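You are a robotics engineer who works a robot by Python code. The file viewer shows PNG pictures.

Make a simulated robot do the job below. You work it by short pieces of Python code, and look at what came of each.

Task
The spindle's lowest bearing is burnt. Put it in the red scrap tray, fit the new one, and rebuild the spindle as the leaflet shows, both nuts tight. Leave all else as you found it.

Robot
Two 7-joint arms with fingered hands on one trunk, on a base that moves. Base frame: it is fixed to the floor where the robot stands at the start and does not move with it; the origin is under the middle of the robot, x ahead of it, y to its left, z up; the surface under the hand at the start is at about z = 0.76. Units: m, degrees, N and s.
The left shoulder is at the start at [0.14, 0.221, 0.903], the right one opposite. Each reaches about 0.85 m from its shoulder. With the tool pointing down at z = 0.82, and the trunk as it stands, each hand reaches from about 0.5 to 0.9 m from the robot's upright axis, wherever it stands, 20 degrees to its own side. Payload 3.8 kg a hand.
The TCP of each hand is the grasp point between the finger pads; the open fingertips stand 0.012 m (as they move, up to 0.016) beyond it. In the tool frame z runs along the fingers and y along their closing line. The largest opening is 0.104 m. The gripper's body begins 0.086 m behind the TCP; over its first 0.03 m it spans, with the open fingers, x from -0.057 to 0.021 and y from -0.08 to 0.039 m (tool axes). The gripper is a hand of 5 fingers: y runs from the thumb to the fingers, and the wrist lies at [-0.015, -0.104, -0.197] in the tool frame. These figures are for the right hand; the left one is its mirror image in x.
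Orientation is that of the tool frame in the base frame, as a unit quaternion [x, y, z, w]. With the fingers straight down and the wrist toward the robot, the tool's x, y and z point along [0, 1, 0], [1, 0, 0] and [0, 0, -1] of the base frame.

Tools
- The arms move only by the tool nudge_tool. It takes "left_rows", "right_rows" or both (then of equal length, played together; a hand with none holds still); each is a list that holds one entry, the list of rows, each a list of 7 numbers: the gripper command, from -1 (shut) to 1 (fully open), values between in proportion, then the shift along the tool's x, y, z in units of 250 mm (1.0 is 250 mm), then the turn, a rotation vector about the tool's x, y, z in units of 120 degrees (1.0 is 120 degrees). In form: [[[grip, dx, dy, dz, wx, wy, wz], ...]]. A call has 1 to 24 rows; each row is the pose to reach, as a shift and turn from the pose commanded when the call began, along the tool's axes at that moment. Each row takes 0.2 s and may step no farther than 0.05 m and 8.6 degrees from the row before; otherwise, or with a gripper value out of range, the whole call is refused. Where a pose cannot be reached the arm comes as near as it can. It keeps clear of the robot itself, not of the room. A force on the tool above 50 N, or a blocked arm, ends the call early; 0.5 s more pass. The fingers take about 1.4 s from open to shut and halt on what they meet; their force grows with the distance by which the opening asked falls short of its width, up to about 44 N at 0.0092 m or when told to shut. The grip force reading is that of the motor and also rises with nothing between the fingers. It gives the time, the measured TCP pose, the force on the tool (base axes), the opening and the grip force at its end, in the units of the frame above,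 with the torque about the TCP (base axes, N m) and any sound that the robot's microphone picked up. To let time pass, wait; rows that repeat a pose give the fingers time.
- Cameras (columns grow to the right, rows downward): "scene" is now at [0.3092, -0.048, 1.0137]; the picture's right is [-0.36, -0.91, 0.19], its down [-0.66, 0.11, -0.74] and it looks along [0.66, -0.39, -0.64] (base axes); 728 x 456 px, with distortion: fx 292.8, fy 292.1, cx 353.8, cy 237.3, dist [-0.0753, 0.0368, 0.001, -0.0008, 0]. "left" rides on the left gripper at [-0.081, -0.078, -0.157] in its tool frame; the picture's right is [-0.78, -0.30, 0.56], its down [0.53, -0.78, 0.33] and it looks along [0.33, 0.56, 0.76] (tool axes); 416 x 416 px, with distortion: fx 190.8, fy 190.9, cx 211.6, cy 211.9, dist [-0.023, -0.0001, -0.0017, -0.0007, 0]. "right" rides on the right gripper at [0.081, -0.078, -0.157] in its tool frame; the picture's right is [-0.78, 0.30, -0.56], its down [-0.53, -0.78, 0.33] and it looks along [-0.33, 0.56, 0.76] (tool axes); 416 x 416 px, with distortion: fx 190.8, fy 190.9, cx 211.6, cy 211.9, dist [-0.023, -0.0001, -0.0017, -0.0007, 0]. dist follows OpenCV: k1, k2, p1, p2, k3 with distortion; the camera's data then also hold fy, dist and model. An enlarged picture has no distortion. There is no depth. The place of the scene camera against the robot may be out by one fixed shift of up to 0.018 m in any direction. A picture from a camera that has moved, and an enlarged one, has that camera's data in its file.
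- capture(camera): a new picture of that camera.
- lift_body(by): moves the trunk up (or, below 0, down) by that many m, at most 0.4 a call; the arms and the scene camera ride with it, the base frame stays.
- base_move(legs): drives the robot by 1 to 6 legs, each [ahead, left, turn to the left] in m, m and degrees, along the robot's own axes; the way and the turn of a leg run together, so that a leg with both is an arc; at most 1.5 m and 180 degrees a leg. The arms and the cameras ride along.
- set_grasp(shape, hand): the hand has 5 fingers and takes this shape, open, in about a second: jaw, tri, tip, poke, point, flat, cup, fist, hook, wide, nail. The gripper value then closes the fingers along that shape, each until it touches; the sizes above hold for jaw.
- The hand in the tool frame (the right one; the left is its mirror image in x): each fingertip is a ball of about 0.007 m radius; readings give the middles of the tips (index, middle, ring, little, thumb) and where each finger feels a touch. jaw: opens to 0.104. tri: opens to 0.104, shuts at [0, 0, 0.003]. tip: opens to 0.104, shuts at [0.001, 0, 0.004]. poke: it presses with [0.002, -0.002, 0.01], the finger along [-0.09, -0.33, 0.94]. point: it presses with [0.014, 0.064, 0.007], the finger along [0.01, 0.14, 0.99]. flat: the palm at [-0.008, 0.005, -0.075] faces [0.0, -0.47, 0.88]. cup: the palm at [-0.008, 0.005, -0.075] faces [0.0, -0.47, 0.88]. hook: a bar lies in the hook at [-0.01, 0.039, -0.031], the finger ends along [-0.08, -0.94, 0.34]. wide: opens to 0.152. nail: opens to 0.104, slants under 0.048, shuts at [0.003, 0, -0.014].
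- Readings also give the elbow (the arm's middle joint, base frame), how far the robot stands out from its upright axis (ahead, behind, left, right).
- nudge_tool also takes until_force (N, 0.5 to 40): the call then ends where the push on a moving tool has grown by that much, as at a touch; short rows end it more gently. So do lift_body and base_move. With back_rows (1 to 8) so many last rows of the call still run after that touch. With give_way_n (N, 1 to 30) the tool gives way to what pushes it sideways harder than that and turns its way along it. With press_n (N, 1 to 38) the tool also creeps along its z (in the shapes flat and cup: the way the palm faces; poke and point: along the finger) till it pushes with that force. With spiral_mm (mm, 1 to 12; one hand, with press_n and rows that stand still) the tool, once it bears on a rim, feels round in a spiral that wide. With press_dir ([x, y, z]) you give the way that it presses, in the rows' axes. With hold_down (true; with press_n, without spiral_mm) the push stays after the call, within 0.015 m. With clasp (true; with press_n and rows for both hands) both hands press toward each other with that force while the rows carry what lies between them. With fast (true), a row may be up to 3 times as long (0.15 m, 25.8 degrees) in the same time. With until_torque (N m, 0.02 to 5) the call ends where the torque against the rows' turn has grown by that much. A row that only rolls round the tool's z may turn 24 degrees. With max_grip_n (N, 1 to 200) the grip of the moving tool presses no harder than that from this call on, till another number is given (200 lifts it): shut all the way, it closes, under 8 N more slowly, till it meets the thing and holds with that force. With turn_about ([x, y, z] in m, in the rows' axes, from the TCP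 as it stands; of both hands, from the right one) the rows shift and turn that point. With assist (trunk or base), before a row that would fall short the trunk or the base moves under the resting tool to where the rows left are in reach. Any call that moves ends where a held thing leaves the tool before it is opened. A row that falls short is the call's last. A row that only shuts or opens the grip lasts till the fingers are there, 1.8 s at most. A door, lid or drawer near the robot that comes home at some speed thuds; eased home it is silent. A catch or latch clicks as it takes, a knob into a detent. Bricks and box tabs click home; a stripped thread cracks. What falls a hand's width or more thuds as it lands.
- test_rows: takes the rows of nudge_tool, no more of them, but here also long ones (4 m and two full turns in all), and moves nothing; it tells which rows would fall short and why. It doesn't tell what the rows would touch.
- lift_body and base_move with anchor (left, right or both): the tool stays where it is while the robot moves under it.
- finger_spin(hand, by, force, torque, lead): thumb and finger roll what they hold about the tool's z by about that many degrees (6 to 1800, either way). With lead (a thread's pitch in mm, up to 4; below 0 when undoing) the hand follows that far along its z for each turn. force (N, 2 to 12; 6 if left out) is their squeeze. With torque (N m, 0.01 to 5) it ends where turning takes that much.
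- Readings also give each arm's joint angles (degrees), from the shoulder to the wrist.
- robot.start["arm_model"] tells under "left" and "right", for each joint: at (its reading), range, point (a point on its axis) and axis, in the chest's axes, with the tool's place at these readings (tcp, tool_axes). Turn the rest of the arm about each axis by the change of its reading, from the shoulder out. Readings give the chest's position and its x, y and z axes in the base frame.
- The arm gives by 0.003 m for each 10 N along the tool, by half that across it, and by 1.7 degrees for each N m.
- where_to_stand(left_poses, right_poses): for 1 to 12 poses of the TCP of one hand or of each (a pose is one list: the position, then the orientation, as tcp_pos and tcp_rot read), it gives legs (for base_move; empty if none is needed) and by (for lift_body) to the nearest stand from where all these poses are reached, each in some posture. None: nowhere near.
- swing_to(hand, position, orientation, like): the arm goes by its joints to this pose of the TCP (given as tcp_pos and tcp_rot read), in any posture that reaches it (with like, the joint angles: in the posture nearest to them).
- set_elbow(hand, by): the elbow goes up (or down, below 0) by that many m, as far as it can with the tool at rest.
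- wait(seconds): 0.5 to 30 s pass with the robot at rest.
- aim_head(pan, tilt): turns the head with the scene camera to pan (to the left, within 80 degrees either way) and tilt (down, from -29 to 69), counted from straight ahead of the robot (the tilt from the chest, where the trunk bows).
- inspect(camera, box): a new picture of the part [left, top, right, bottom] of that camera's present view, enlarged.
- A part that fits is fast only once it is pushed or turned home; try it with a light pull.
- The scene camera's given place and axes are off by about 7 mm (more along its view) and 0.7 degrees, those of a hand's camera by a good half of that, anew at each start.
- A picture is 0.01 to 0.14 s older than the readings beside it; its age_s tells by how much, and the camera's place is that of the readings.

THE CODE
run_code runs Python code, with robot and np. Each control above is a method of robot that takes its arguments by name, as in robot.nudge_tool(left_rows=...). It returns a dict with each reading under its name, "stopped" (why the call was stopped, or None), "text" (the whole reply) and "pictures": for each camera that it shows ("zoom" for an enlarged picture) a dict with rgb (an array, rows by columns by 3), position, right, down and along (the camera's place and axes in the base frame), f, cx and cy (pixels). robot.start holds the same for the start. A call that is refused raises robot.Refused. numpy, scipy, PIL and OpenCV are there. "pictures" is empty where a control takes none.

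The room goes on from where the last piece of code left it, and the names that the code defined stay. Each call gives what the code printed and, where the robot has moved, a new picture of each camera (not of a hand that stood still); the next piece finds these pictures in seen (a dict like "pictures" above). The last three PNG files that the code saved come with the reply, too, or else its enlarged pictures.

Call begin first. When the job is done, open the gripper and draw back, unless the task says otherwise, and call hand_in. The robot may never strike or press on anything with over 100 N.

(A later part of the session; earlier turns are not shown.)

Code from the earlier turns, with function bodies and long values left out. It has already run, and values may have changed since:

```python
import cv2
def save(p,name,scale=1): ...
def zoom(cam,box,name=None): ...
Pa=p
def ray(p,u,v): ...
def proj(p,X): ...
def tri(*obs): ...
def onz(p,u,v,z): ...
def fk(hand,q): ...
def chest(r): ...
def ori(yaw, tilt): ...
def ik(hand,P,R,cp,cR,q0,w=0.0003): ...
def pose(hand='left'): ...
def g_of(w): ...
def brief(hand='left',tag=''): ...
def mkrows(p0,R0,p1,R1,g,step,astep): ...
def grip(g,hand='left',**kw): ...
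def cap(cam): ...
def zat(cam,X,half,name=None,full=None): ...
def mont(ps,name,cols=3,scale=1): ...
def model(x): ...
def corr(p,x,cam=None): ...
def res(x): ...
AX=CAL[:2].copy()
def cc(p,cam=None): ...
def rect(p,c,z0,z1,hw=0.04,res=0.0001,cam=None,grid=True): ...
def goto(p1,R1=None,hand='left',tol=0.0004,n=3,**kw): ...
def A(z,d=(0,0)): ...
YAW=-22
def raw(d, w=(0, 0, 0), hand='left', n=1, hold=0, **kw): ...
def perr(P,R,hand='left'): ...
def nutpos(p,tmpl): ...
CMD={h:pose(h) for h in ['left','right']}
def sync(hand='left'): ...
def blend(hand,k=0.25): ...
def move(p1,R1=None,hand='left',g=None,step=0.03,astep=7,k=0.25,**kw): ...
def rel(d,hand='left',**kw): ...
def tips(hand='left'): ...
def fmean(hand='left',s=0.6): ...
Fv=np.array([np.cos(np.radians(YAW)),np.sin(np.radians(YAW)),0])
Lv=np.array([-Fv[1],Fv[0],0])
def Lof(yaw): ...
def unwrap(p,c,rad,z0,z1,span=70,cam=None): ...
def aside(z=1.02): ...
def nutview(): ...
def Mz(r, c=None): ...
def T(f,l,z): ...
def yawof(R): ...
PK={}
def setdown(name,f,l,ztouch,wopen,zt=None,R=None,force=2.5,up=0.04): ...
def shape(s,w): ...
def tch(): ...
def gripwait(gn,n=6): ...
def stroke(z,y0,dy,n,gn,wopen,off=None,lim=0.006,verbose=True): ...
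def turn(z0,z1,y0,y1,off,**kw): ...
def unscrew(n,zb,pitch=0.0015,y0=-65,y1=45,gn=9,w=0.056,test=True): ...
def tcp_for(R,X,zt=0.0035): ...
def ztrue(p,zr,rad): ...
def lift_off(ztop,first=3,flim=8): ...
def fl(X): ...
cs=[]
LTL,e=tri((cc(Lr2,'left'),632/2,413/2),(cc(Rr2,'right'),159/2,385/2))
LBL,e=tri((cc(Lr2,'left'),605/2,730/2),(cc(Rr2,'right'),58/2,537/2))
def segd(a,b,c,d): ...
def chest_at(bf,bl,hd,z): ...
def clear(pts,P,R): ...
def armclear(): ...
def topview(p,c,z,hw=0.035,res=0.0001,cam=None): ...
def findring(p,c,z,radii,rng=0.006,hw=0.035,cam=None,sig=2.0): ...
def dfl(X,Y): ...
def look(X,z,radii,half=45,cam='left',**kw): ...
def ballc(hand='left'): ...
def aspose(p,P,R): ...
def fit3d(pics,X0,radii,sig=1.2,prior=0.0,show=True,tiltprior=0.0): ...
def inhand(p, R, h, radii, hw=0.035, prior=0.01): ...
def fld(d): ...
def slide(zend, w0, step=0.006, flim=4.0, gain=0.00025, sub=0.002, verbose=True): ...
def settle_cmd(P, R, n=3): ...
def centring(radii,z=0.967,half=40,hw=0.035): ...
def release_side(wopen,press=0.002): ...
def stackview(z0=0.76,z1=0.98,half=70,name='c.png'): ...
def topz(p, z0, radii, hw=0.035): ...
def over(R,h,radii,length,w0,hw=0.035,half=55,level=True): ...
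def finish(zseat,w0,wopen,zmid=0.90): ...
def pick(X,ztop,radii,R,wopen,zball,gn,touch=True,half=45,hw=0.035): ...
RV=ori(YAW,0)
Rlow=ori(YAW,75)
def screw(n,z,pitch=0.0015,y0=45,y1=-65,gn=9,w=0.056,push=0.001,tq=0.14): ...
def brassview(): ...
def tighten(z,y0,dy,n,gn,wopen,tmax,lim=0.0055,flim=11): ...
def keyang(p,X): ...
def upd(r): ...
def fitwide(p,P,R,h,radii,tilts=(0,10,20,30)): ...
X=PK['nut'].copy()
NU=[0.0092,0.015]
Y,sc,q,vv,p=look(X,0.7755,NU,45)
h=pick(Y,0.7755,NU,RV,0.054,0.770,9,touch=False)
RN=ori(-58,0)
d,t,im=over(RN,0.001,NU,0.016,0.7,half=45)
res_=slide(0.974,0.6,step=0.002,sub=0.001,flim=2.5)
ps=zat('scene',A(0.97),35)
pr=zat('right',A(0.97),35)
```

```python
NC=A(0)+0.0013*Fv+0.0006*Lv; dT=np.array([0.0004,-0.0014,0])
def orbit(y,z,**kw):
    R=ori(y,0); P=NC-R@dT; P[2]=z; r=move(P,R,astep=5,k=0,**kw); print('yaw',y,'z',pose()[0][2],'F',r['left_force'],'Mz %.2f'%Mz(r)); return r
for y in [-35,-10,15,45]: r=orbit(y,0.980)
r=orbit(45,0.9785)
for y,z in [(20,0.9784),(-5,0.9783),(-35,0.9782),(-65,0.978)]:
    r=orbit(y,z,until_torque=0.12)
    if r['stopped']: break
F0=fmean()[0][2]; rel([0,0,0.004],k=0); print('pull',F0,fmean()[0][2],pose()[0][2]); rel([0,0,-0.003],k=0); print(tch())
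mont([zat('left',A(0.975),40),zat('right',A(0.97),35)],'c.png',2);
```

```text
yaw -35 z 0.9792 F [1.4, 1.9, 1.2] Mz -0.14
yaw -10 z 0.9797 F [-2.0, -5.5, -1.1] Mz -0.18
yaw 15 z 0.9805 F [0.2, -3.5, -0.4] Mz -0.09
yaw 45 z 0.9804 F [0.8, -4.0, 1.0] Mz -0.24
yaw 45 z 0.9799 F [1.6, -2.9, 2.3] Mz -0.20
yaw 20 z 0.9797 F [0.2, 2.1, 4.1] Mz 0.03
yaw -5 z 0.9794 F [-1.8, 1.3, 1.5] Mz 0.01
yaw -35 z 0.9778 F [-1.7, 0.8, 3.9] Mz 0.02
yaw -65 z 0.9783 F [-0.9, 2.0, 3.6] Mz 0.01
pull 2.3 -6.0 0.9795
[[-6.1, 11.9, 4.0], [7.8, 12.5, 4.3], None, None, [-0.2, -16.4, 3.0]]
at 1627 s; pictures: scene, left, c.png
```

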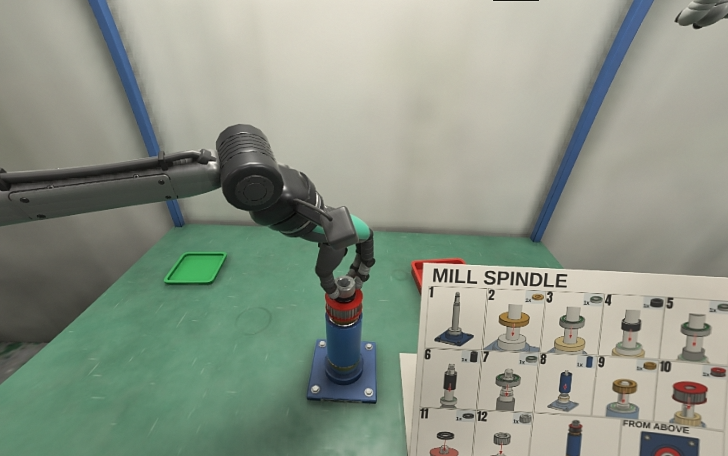

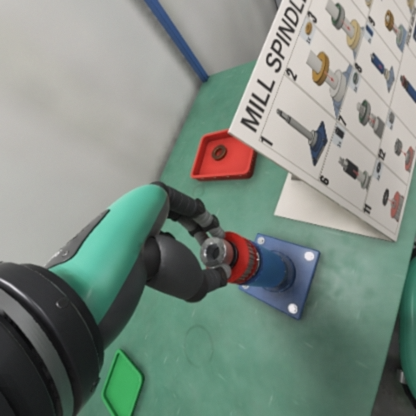

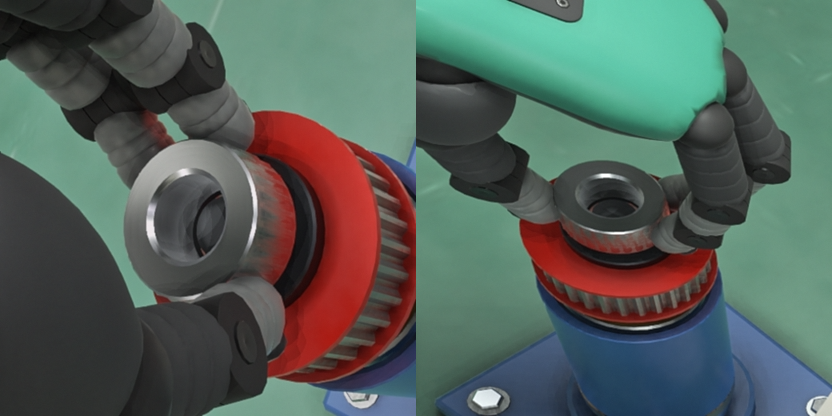

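```python
C0=0.0013*Fv+0.0004*Lv
z,res_=screw(16,0.9772,push=0.0,tq=0.12,w=0.048); print(z,res_)
grip(g_of(0.05)); move(A(z)+C0,ori(YAW,0)); aside(1.03); upd(robot.wait(seconds=1))
p=zat('scene',A(0.965),30); save({'rgb':rect(p,AX,0.93,0.995)},'c.png')
```

```text
0 z 0.9767 yaw -65 Mz -0.01 [-0.9, 2.3, 0.1] z 0.9769 [[-6.9, 14.1, 4.0], [5.7, 14.5, 3.8], [0.6, -15.9, 3.1]]
1 z 0.9763 yaw -65 Mz 0.03 [-1.1, 1.1, 0.1] z 0.976 [[-6.3, 15.0, 3.9], [7.9, 13.5, 4.6], [-0.6, -15.2, 3.0]]
2 z 0.9758 yaw -65 Mz 0.02 [2.6, 0.5, 1.3] z 0.9754 [[-6.7, 13.2, 3.9], [6.8, 13.2, 3.6], [0.7, -14.6, 2.0]]
3 z 0.9754 yaw -65 Mz 0.01 [-1.6, 0.3, -0.2] z 0.9743 [[-5.9, 12.6, 4.0], [7.8, 12.7, 2.7], [-0.3, -15.8, 2.4]]
4 z 0.9749 yaw -65 Mz 0.04 [0.2, 2.3, 1.1] z 0.9752 [[-6.6, 14.2, 4.2], [5.2, 14.1, 4.2], [-0.1, -14.6, 3.3]]
5 z 0.9744 yaw -65 Mz 0.03 [0.5, 3.2, 0.6] z 0.9737 [[-7.0, 13.8, 3.5], [7.0, 13.3, 3.3], [-0.1, -16.1, 2.5]]
6 z 0.9740 yaw -65 Mz 0.02 [0.1, 0.0, -0.5] z 0.9737 [[-7.2, 12.9, 4.1], [6.2, 13.2, 4.3], [-1.1, -16.0, 3.2]]
7 z 0.9735 yaw -65 Mz 0.02 [0.1, -0.6, 0.1] z 0.9714 [[-6.9, 11.6, 3.8], [7.4, 14.1, 4.0], [1.9, -15.3, 2.6]]
8 z 0.9731 yaw -65 Mz 0.03 [1.9, 1.6, -0.9] z 0.9724 [[-6.3, 13.6, 4.1], [7.0, 13.2, 4.8], [-0.5, -16.7, 3.0]]
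9 z 0.9726 yaw -65 Mz 0.04 [1.0, 3.6, 1.6] z 0.9725 [[-7.1, 13.2, 4.5], [6.3, 15.1, 4.5], [0.4, -14.8, 3.4]]
10 z 0.9722 yaw -65 Mz 0.04 [3.8, 3.0, 0.1] z 0.9732 [[-7.2, 13.8, 3.9], [6.3, 13.1, 6.6], [-0.5, -15.0, 1.9]]
11 z 0.9717 yaw -65 Mz 0.04 [1.8, 1.2, -0.1] z 0.9717 [[-6.2, 12.8, 4.1], [5.9, 13.7, 4.1], [-0.1, -15.3, 3.0]]
stopped: stopped in row 11 (left hand): the torque grew by the amount asked; the commanded pose is now the measured one
12 z 0.9712 yaw -13 Mz 0.11 [2.4, 0.9, -0.1] z 0.9721 [[-6.4, 13.9, 4.0], [6.9, 13.3, 5.0], [-0.9, -14.8, 4.0]]
0.9712416666666666 stop
at 1785 s; pictures: scene, left, c.png
```

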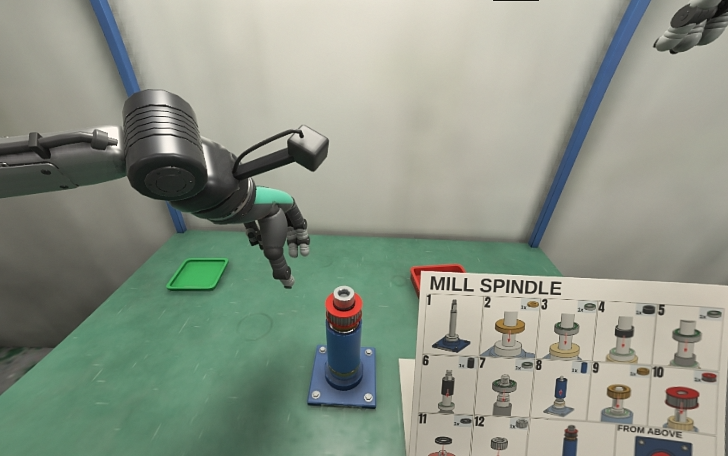

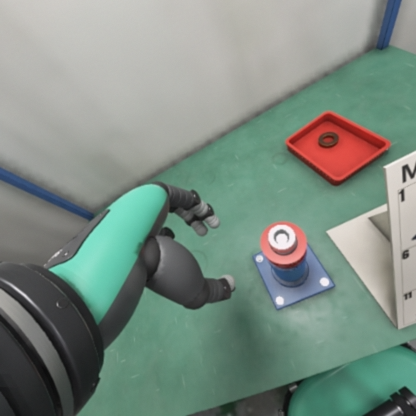

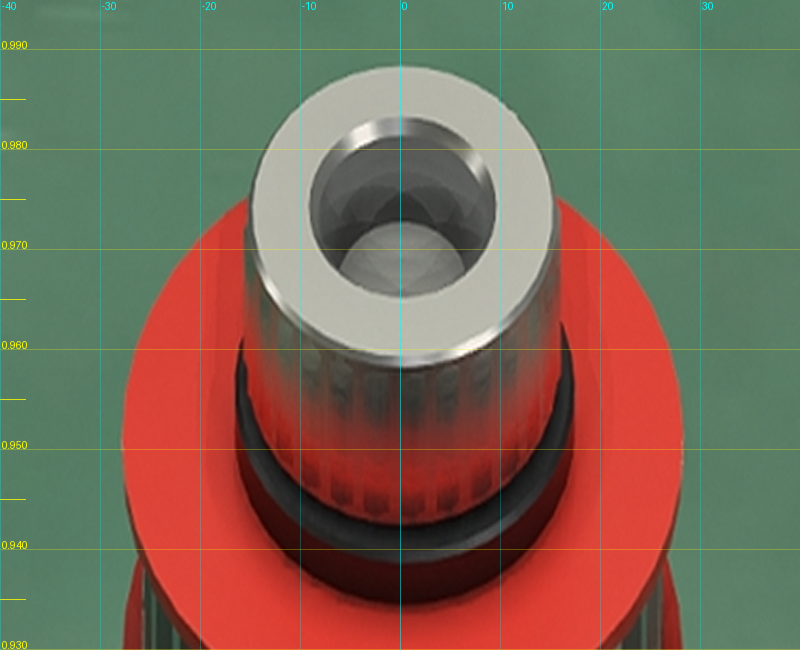

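```python
N=[nutview()]
move(A(1.01)+C0,ori(5,0),g=g_of(0.05))
o=tighten(0.9715,5,-3,16,28,0.05,0.44)
aside(1.03); upd(robot.wait(seconds=1)); N.append(nutview())
save({'rgb':np.vstack([n[350:520] for n in N])},'a.png',2)
```

```text
nut top centre u 0.3 far edge z 0.9884
0 Mz -0.06 Ftool [-3.8  2.  -0.5] gf 27.6 op 0.0204 [[-5.7, 13.1, 3.5], [7.6, 14.5, 4.5], [0.7, -15.9, 3.4]]
-3 Mz -0.05 Ftool [-5.   1.8 -0.9] gf 28.1 op 0.0204 [[-6.2, 14.1, 3.6], [7.9, 14.2, 4.8], [0.9, -14.7, 2.7]]
-6 Mz 0.08 Ftool [-2.4  1.9  0.3] gf 27.7 op 0.0201 [[-5.4, 14.0, 4.0], [8.2, 14.2, 4.4], [-1.4, -14.9, 1.9]]
-9 Mz 0.15 Ftool [-2.8  1.1  0.3] gf 28.5 op 0.0201 [[-6.4, 13.1, 4.3], [8.3, 13.4, 5.3], [-0.8, -14.3, 3.8]]
-12 Mz 0.18 Ftool [-1.8  0.9 -0. ] gf 27.9 op 0.0201 [[-6.5, 13.3, 3.7], [8.1, 14.1, 6.1], [-0.9, -15.2, 2.4]]
-15 Mz 0.20 Ftool [-3.2 -0.6  1.4] gf 28.3 op 0.0201 [[-5.5, 13.0, 4.2], [8.0, 14.0, 6.4], [-0.6, -14.6, 1.6]]
-18 Mz 0.26 Ftool [-2.5 -0.7 -0.5] gf 27.6 op 0.0201 [[-6.9, 12.2, 4.2], [8.0, 13.8, 6.8], [-0.1, -15.1, 1.8]]
-21 Mz 0.28 Ftool [-3.4 -1.3 -0.5] gf 28.2 op 0.0189 [[-8.1, 12.3, 3.1], [8.2, 14.4, 6.1], [0.4, -15.2, 2.0]]
-24 Mz 0.29 Ftool [-4.5 -0.7 -0.5] gf 27.9 op 0.0186 [[-7.9, 12.1, 4.1], [7.7, 13.6, 5.2], [-0.3, -14.6, 1.9]]
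-27 Mz 0.28 Ftool [-3.6 -2.3  0.4] gf 27.8 op 0.018 [[-8.6, 11.9, 4.1], [7.4, 14.4, 5.3], [5.1, -13.8, 1.0]]
-30 Mz 0.25 Ftool [-3.1 -1.1 -0.3] gf 28.2 op 0.0186 [[-6.4, 13.0, 4.0], [7.7, 13.6, 5.8], [5.5, -14.9, 1.4]]
-33 Mz 0.28 Ftool [-0.3 -2.1 -1. ] gf 27.9 op 0.0185 [[-7.8, 12.7, 4.2], [7.3, 13.4, 7.1], [2.9, -15.5, 2.0]]
-36 Mz 0.22 Ftool [-0.1 -1.  -0.3] gf 28.9 op 0.0185 [[-6.9, 12.6, 3.5], [7.6, 13.1, 7.8], [1.6, -15.7, 2.8]]
-39 Mz 0.27 Ftool [ 2.5 -0.6 -0.1] gf 27.4 op 0.0188 [[-7.8, 12.6, 4.0], [6.6, 12.4, 7.9], [1.2, -16.4, 2.2]]
-42 Mz 0.30 Ftool [ 2.   0.  -0.8] gf 27.7 op 0.0189 [[-6.9, 13.4, 3.4], [7.1, 12.8, 7.0], [0.7, -15.4, 3.3]]
-45 Mz 0.33 Ftool [ 4.1 -0.  -1.5] gf 27.8 op 0.0189 [[-6.8, 13.9, 3.4], [7.0, 12.5, 7.7], [0.3, -15.8, 3.7]]
-48 Mz 0.36 Ftool [ 2.9 -0.6 -1.2] gf 27.3 op 0.0189 [[-7.6, 13.8, 3.9], [6.5, 13.4, 8.1], [-1.0, -15.8, 2.2]]
nut top centre u 0.3 far edge z 0.9882
at 1804 s; pictures: scene, a.png
```

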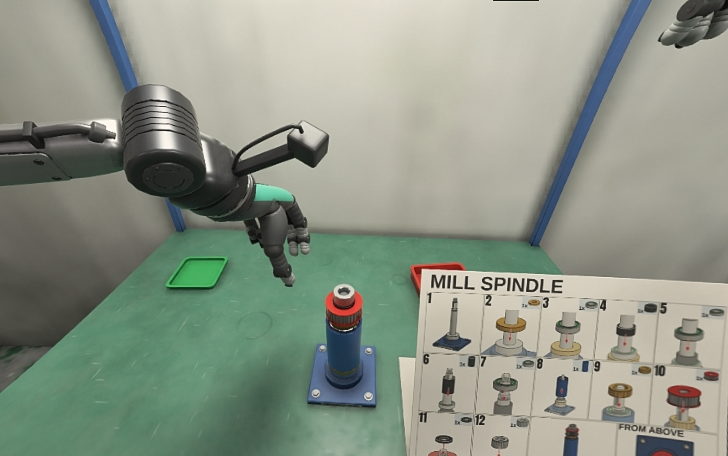

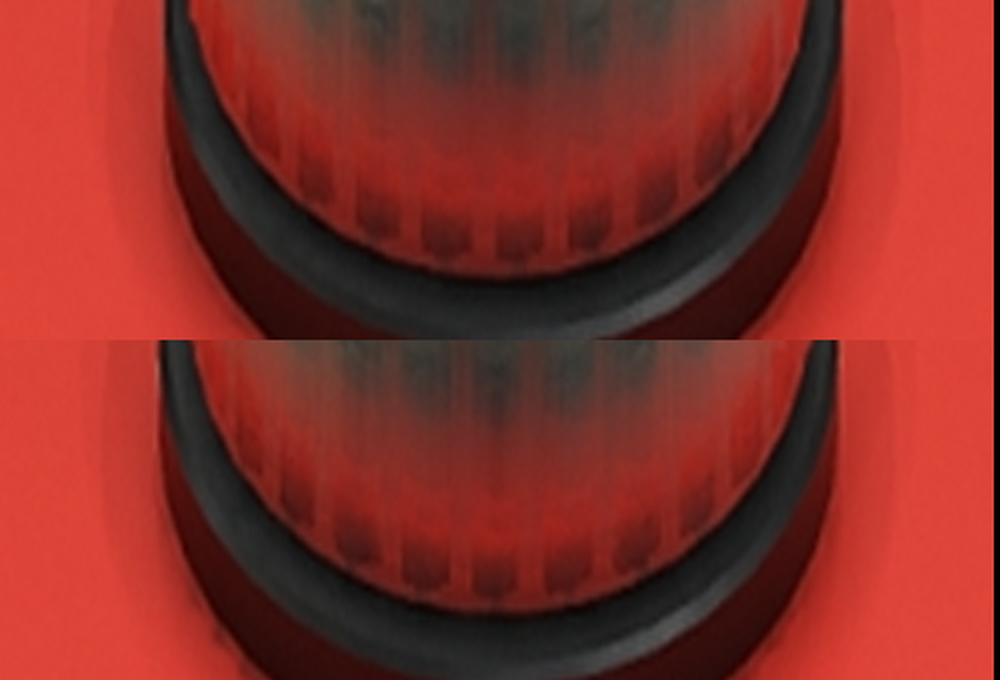

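```python
move(A(1.01)+C0,ori(-5,0),g=g_of(0.05))
o=tighten(0.972,-5,-3,12,33,0.05,0.46)
aside(1.03); upd(robot.wait(seconds=1)); N.append(nutview())
save({'rgb':np.vstack([n[380:520] for n in N])},'a.png',2)
```

```text
0 Mz 0.08 Ftool [2.7 0.2 0.6] gf 32.7 op 0.0201 [[-7.6, 13.1, 3.9], [5.8, 14.4, 4.8], [-0.5, -14.6, 2.2]]
-3 Mz 0.22 Ftool [ 7.9 -2.6  0.2] gf 33.1 op 0.0166 [[-11.6, 14.8, 4.4], [5.3, 12.6, 6.5], [-5.1, -14.8, 2.9]]
-6 Mz 0.28 Ftool [ 8.  -0.8 -1. ] gf 32.5 op 0.0171 [[-10.3, 14.4, 3.9], [6.2, 12.3, 6.3], [-5.4, -14.4, 3.6]]
-9 Mz 0.30 Ftool [ 4.7 -1.1  0.4] gf 33.2 op 0.0177 [[-9.1, 15.4, 3.5], [8.2, 11.4, 3.9], [-4.1, -14.2, 2.7]]
-12 Mz 0.43 Ftool [ 7.  -3.3  0.6] gf 33.1 op 0.0164 [[-11.7, 11.5, 2.9], [7.6, 11.8, 5.3], [-4.1, -13.9, 1.7]]
-15 Mz 0.40 Ftool [ 4.3 -3.6  0.3] gf 33.0 op 0.0176 [[-9.4, 13.7, 3.6], [7.5, 12.8, 5.6], [-4.1, -15.4, 1.8]]
!! cmd/meas differ [-0.8 -4.1  1.6]
-18 Mz 0.30 Ftool [-3.1  0.7 -1.1] gf 33.4 op 0.0192 [[-2.1, 14.0, 4.2], [5.4, 14.8, 4.7], [0.6, -14.8, 3.0]]
-21 Mz 0.46 Ftool [-11.6   4.3  -0.4] gf 33.5 op 0.0184 [[-4.6, 12.1, 4.3], [5.7, 15.7, 4.5], [-1.0, -15.2, 2.3]]
!! cmd/meas differ [ 1.3  5.  -0.5]
nut top centre u 0.25 far edge z 0.9883
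at 1820 s; pictures: scene, a.png
```

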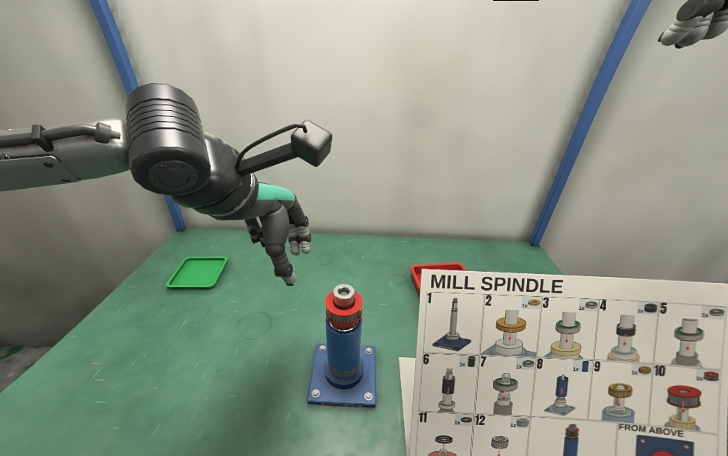

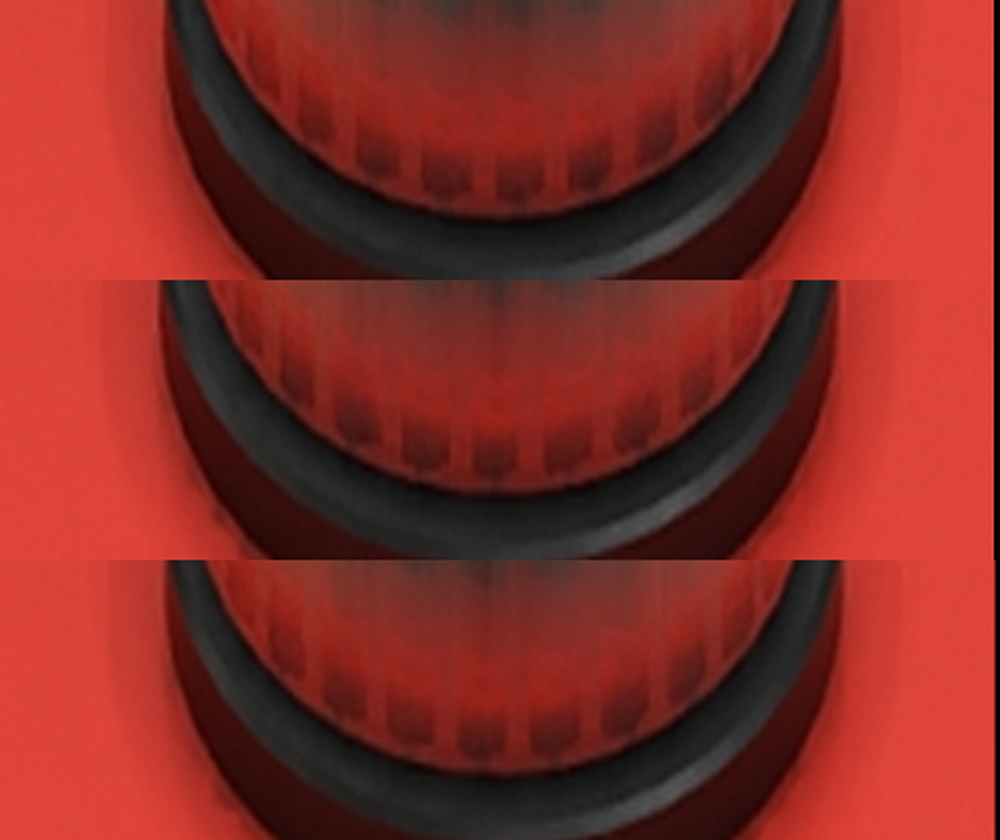

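```python
move(A(1.01)+C0,ori(-5,0),g=g_of(0.05)); settle_cmd(A(1.0)+C0,ori(-5,0))
o=tighten(0.972,-5,-2.5,12,36,0.05,0.52,lim=0.0065,flim=12)
aside(1.03); upd(robot.wait(seconds=1)); N.append(nutview())
save({'rgb':np.vstack([n[380:520] for n in N[1:]])},'a.png',2)
```

```text
-0.0 Mz 0.14 Ftool [1.9 1.6 0.2] gf 36.1 op 0.0181 [[-6.2, 12.9, 3.2], [3.5, 14.3, 6.0], [-0.1, -15.2, 1.9]]
-2.5 Mz 0.20 Ftool [0.8 2.3 0.1] gf 36.3 op 0.0182 [[-6.6, 14.1, 2.7], [4.6, 13.5, 6.3], [-1.6, -14.8, 1.6]]
-5.0 Mz 0.20 Ftool [ 2.7  2.  -0.6] gf 35.8 op 0.0183 [[-6.4, 13.9, 2.7], [5.6, 13.9, 6.0], [-0.5, -15.4, 1.9]]
-7.5 Mz 0.25 Ftool [2.4 2.7 0.5] gf 36.1 op 0.019 [[-6.3, 13.9, 2.4], [4.7, 14.7, 5.9], [-1.7, -14.5, 2.1]]
-10.0 Mz 0.21 Ftool [0.4 5.  0.2] gf 36.4 op 0.0182 [[-5.4, 13.9, 2.3], [3.5, 14.1, 6.7], [-1.7, -14.8, 1.4]]
-12.5 Mz 0.33 Ftool [1.5 3.1 0.7] gf 36.1 op 0.0182 [[-6.0, 14.0, 3.9], [4.5, 13.7, 6.6], [-2.4, -15.2, 2.3]]
-15.0 Mz 0.36 Ftool [ 0.9  3.2 -1.1] gf 36.1 op 0.0184 [[-4.9, 14.0, 3.5], [5.9, 14.2, 6.0], [-1.7, -14.5, 2.4]]
-17.5 Mz 0.48 Ftool [ 0.2  4.  -1.8] gf 36.1 op 0.0187 [[-5.2, 13.9, 3.9], [5.0, 14.4, 5.9], [-1.4, -15.2, 1.8]]
-20.0 Mz 0.19 Ftool [-6.5  0.6  0.3] gf 35.8 op 0.0168 [[-8.6, 11.2, 3.1], [8.9, 14.4, 5.0], [0.2, -13.2, 2.3]]
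-22.5 Mz 0.34 Ftool [-8.7  1.3 -0.3] gf 36.4 op 0.0178 [[-6.1, 12.1, 2.9], [9.2, 16.7, 5.3], [1.9, -13.5, 2.3]]
-25.0 Mz 0.40 Ftool [-7.6  2.  -0.6] gf 35.6 op 0.0172 [[-7.1, 10.7, 2.7], [9.0, 16.9, 5.0], [-0.4, -13.1, 2.1]]
-27.5 Mz 0.42 Ftool [-6.3  0.3 -0.1] gf 35.7 op 0.0171 [[-8.1, 11.2, 2.6], [8.7, 17.3, 5.2], [0.1, -12.9, 2.0]]
-30.0 Mz 0.45 Ftool [-5.9  2.5  0.4] gf 36.1 op 0.0171 [[-6.8, 11.5, 4.0], [8.5, 15.5, 5.0], [0.0, -12.0, 2.7]]
nut top centre u 0.3 far edge z 0.9884
at 1843 s; pictures: scene, left, a.png
```

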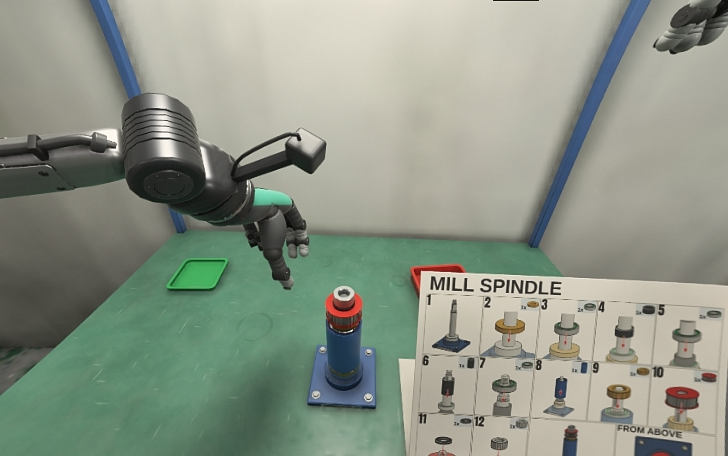

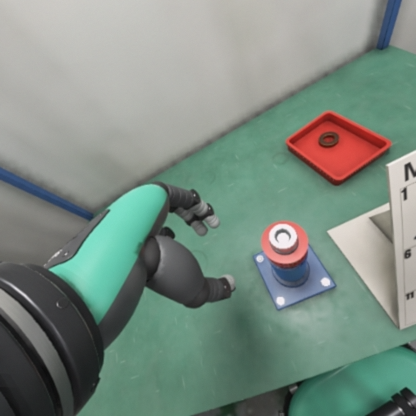

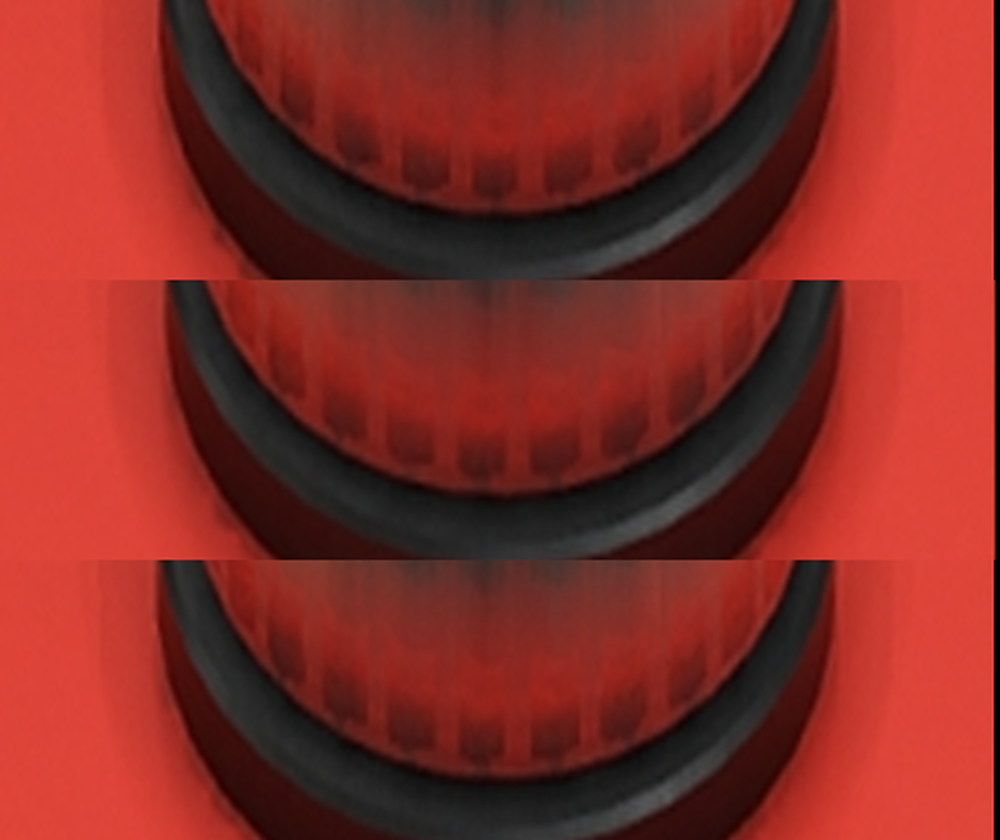

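```python
move(T(-0.02,0.2,0.98),ori(YAW,40)); r=move(T(-0.02,0.11,0.87),Rlow); brief(); upd(robot.wait(seconds=0.8))
pl=zat('left',A(0.94),42); pl2=zat('left',A(0.87),85)
mont([rect(pl,AX,0.89,0.99,0.04,0.000125),rect(Pa,AX,0.89,0.99,0.04,0.000125)],'a.png',2); save(pl2,'b.png',1.5)
move(T(-0.02,0.22,0.95),ori(YAW,40)); move(T(0.0,0.27,1.10),ori(YAW,10)); upd(robot.set_grasp(shape='jaw',hand='left')); grip(1,max_grip_n=200); upd(robot.wait(seconds=1)); brief()
Rf=cap('right'); q=cc(Rf,'right'); im=np.asarray(Rf['rgb']).copy()
for X in cs+[LTL,LBL]: u=proj(q,X)[0]; cv2.circle(im,(int(round(u[0])),int(round(u[1]))),2,(0,255,255),1)
save({'rgb':im},'c.png',2)
```

```text
t 1845.5 pos [ 0.4874 -0.0421  0.8701] F [-0.3, 0.0, 0.4] M [0.02, -0.04, 0.03] open 0.0502 gf 0.0 
 t 1852.3 pos [0.5636 0.0992 1.1   ] F [1.1, -1.1, -0.3] M [-0.03, -0.01, -0.02] open 0.0976 gf 0.1
at 1853 s; pictures: scene, left, a.png, b.png, c.png
```

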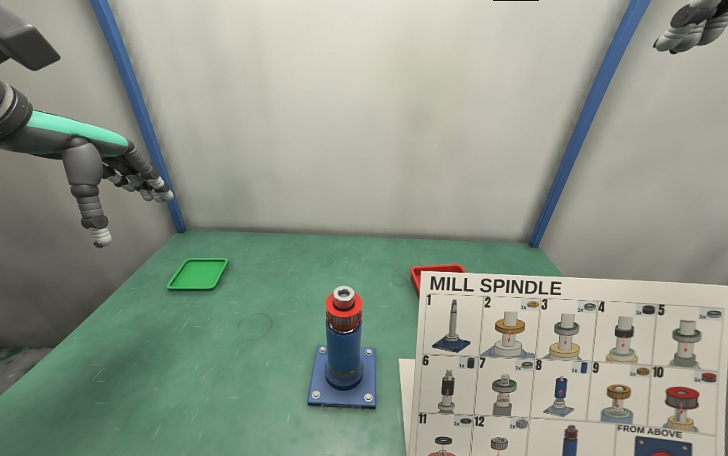

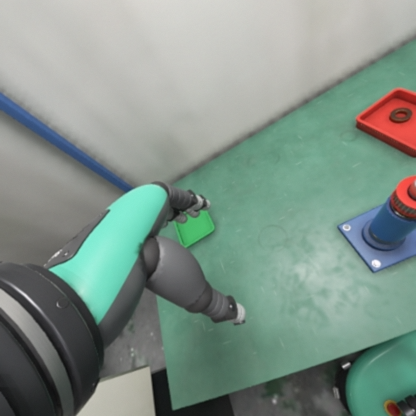

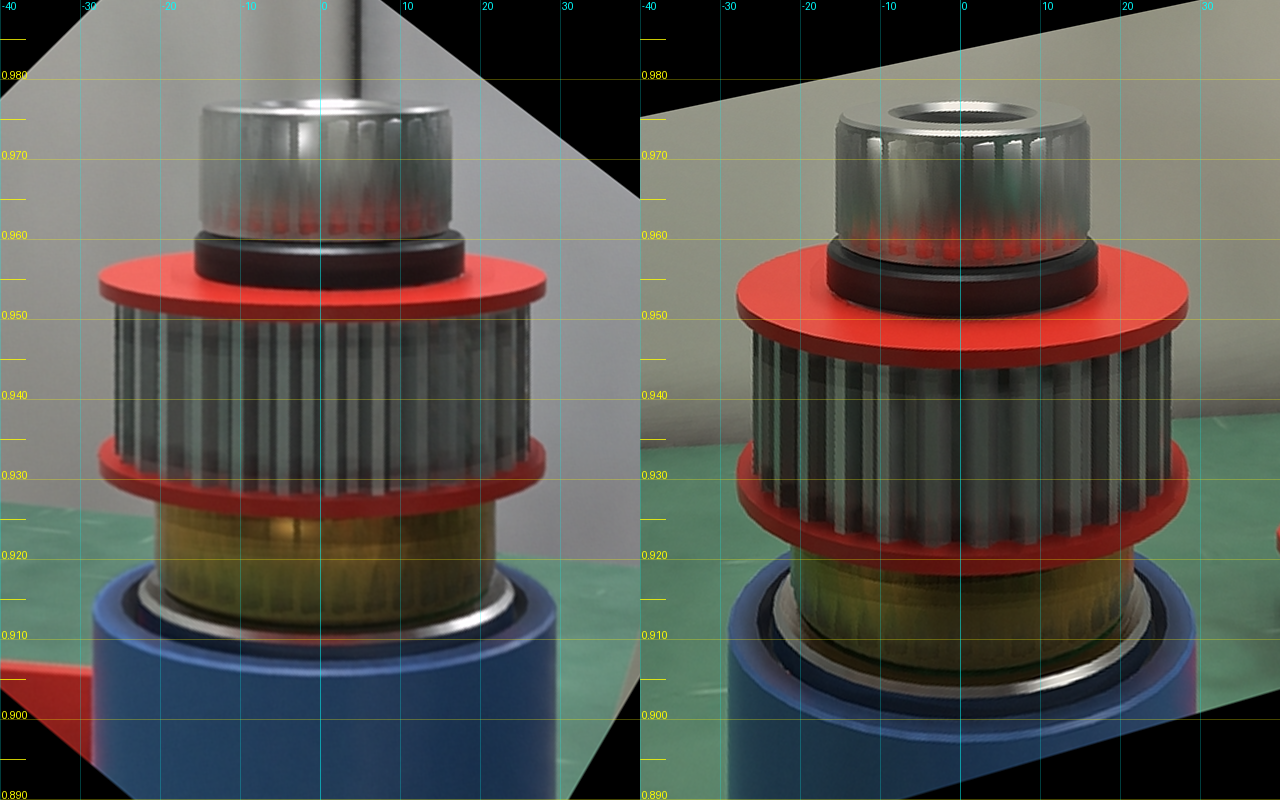

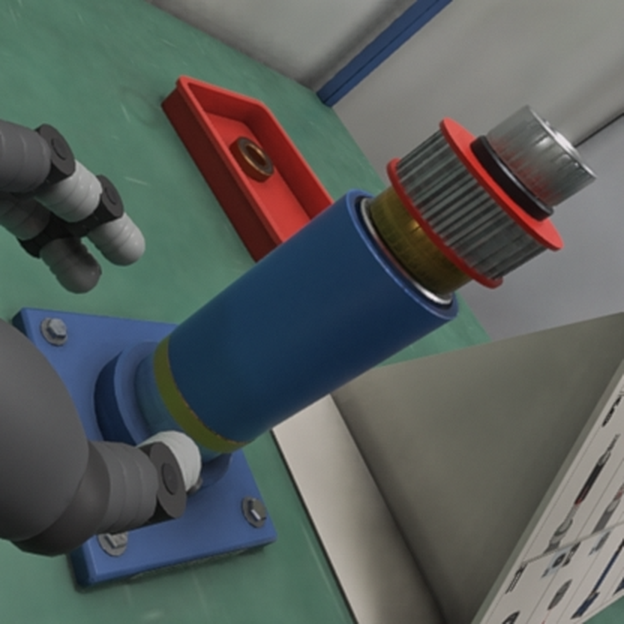

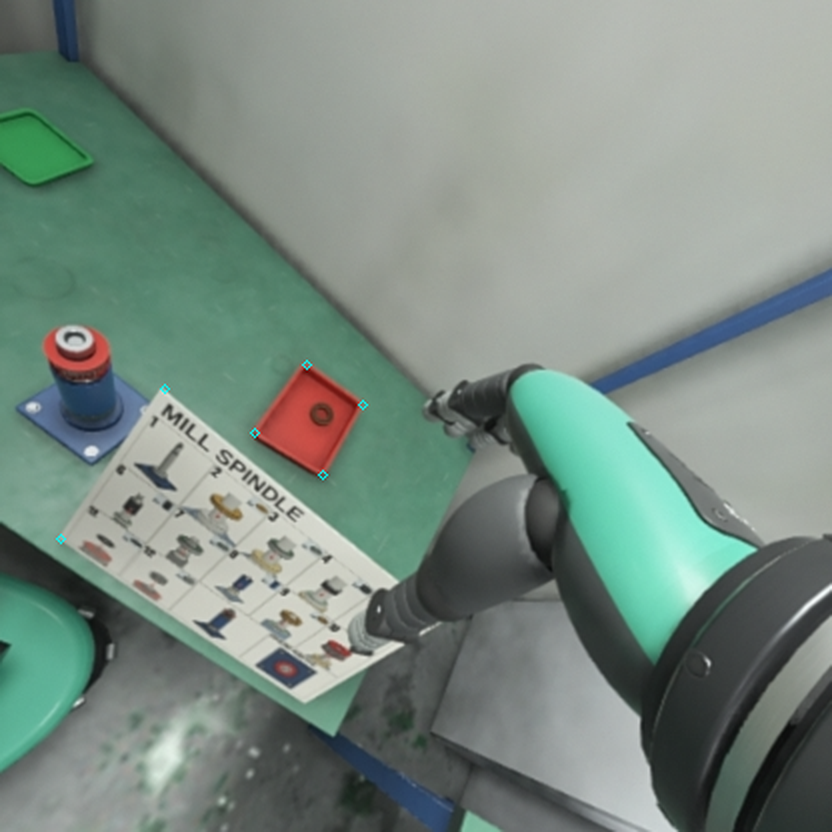

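```python
r = robot.capture(camera="scene")
print(r["text"][:1500])
from PIL import Image
im = Image.fromarray(np.asarray(r["pictures"]["scene"]["rgb"]).astype(np.uint8))
im = im.resize((im.width*2, im.height*2), Image.LANCZOS)
im.save("final_scene.png")
```

```text
taken
at 1855 s; pictures: final_scene.png
```

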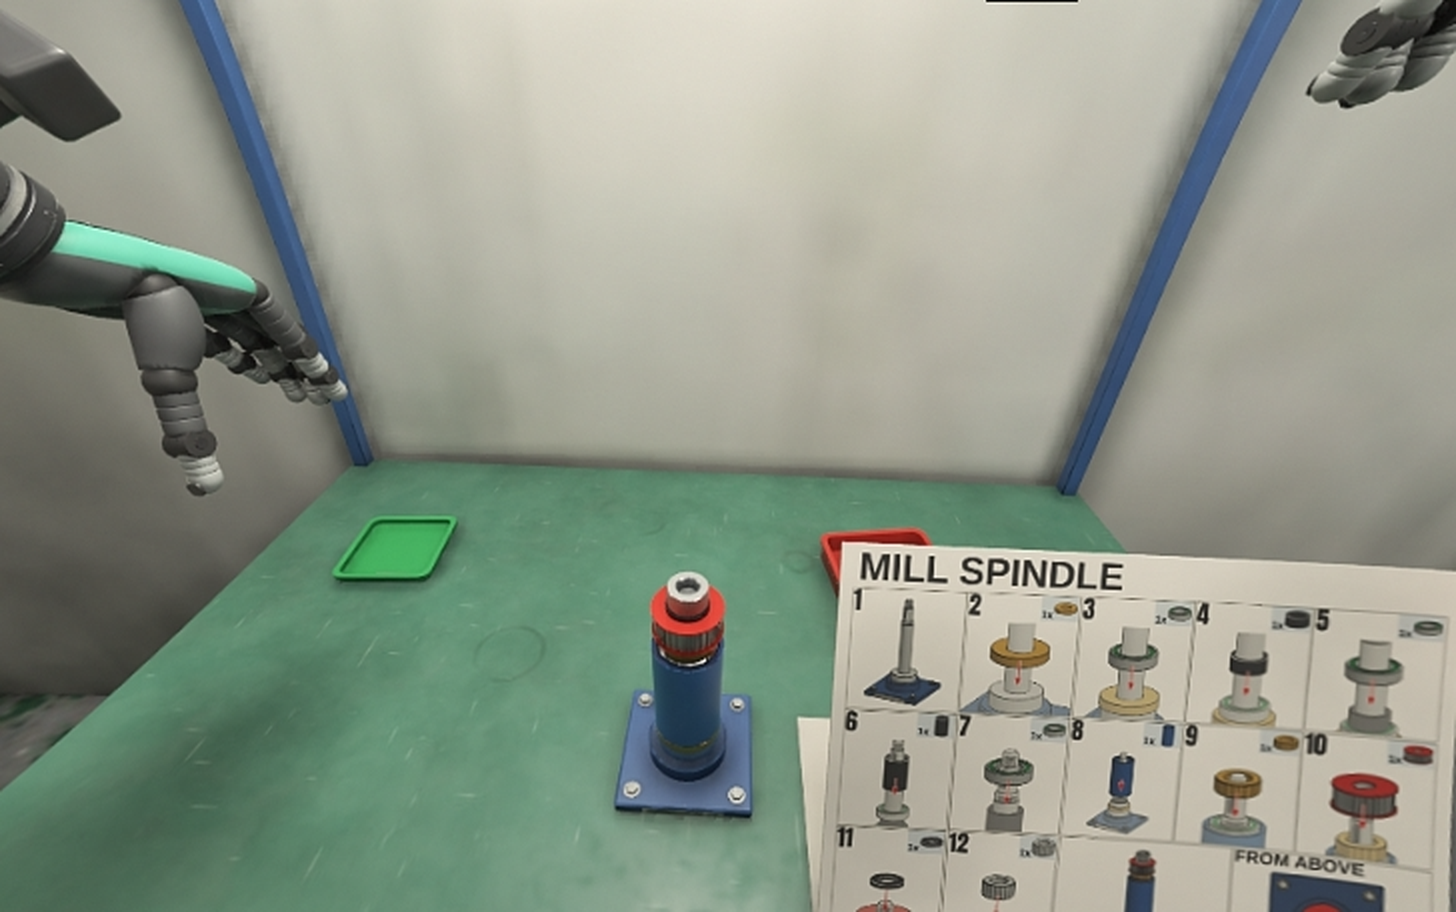

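Request:
hand_in()

```text
Handed in.
```

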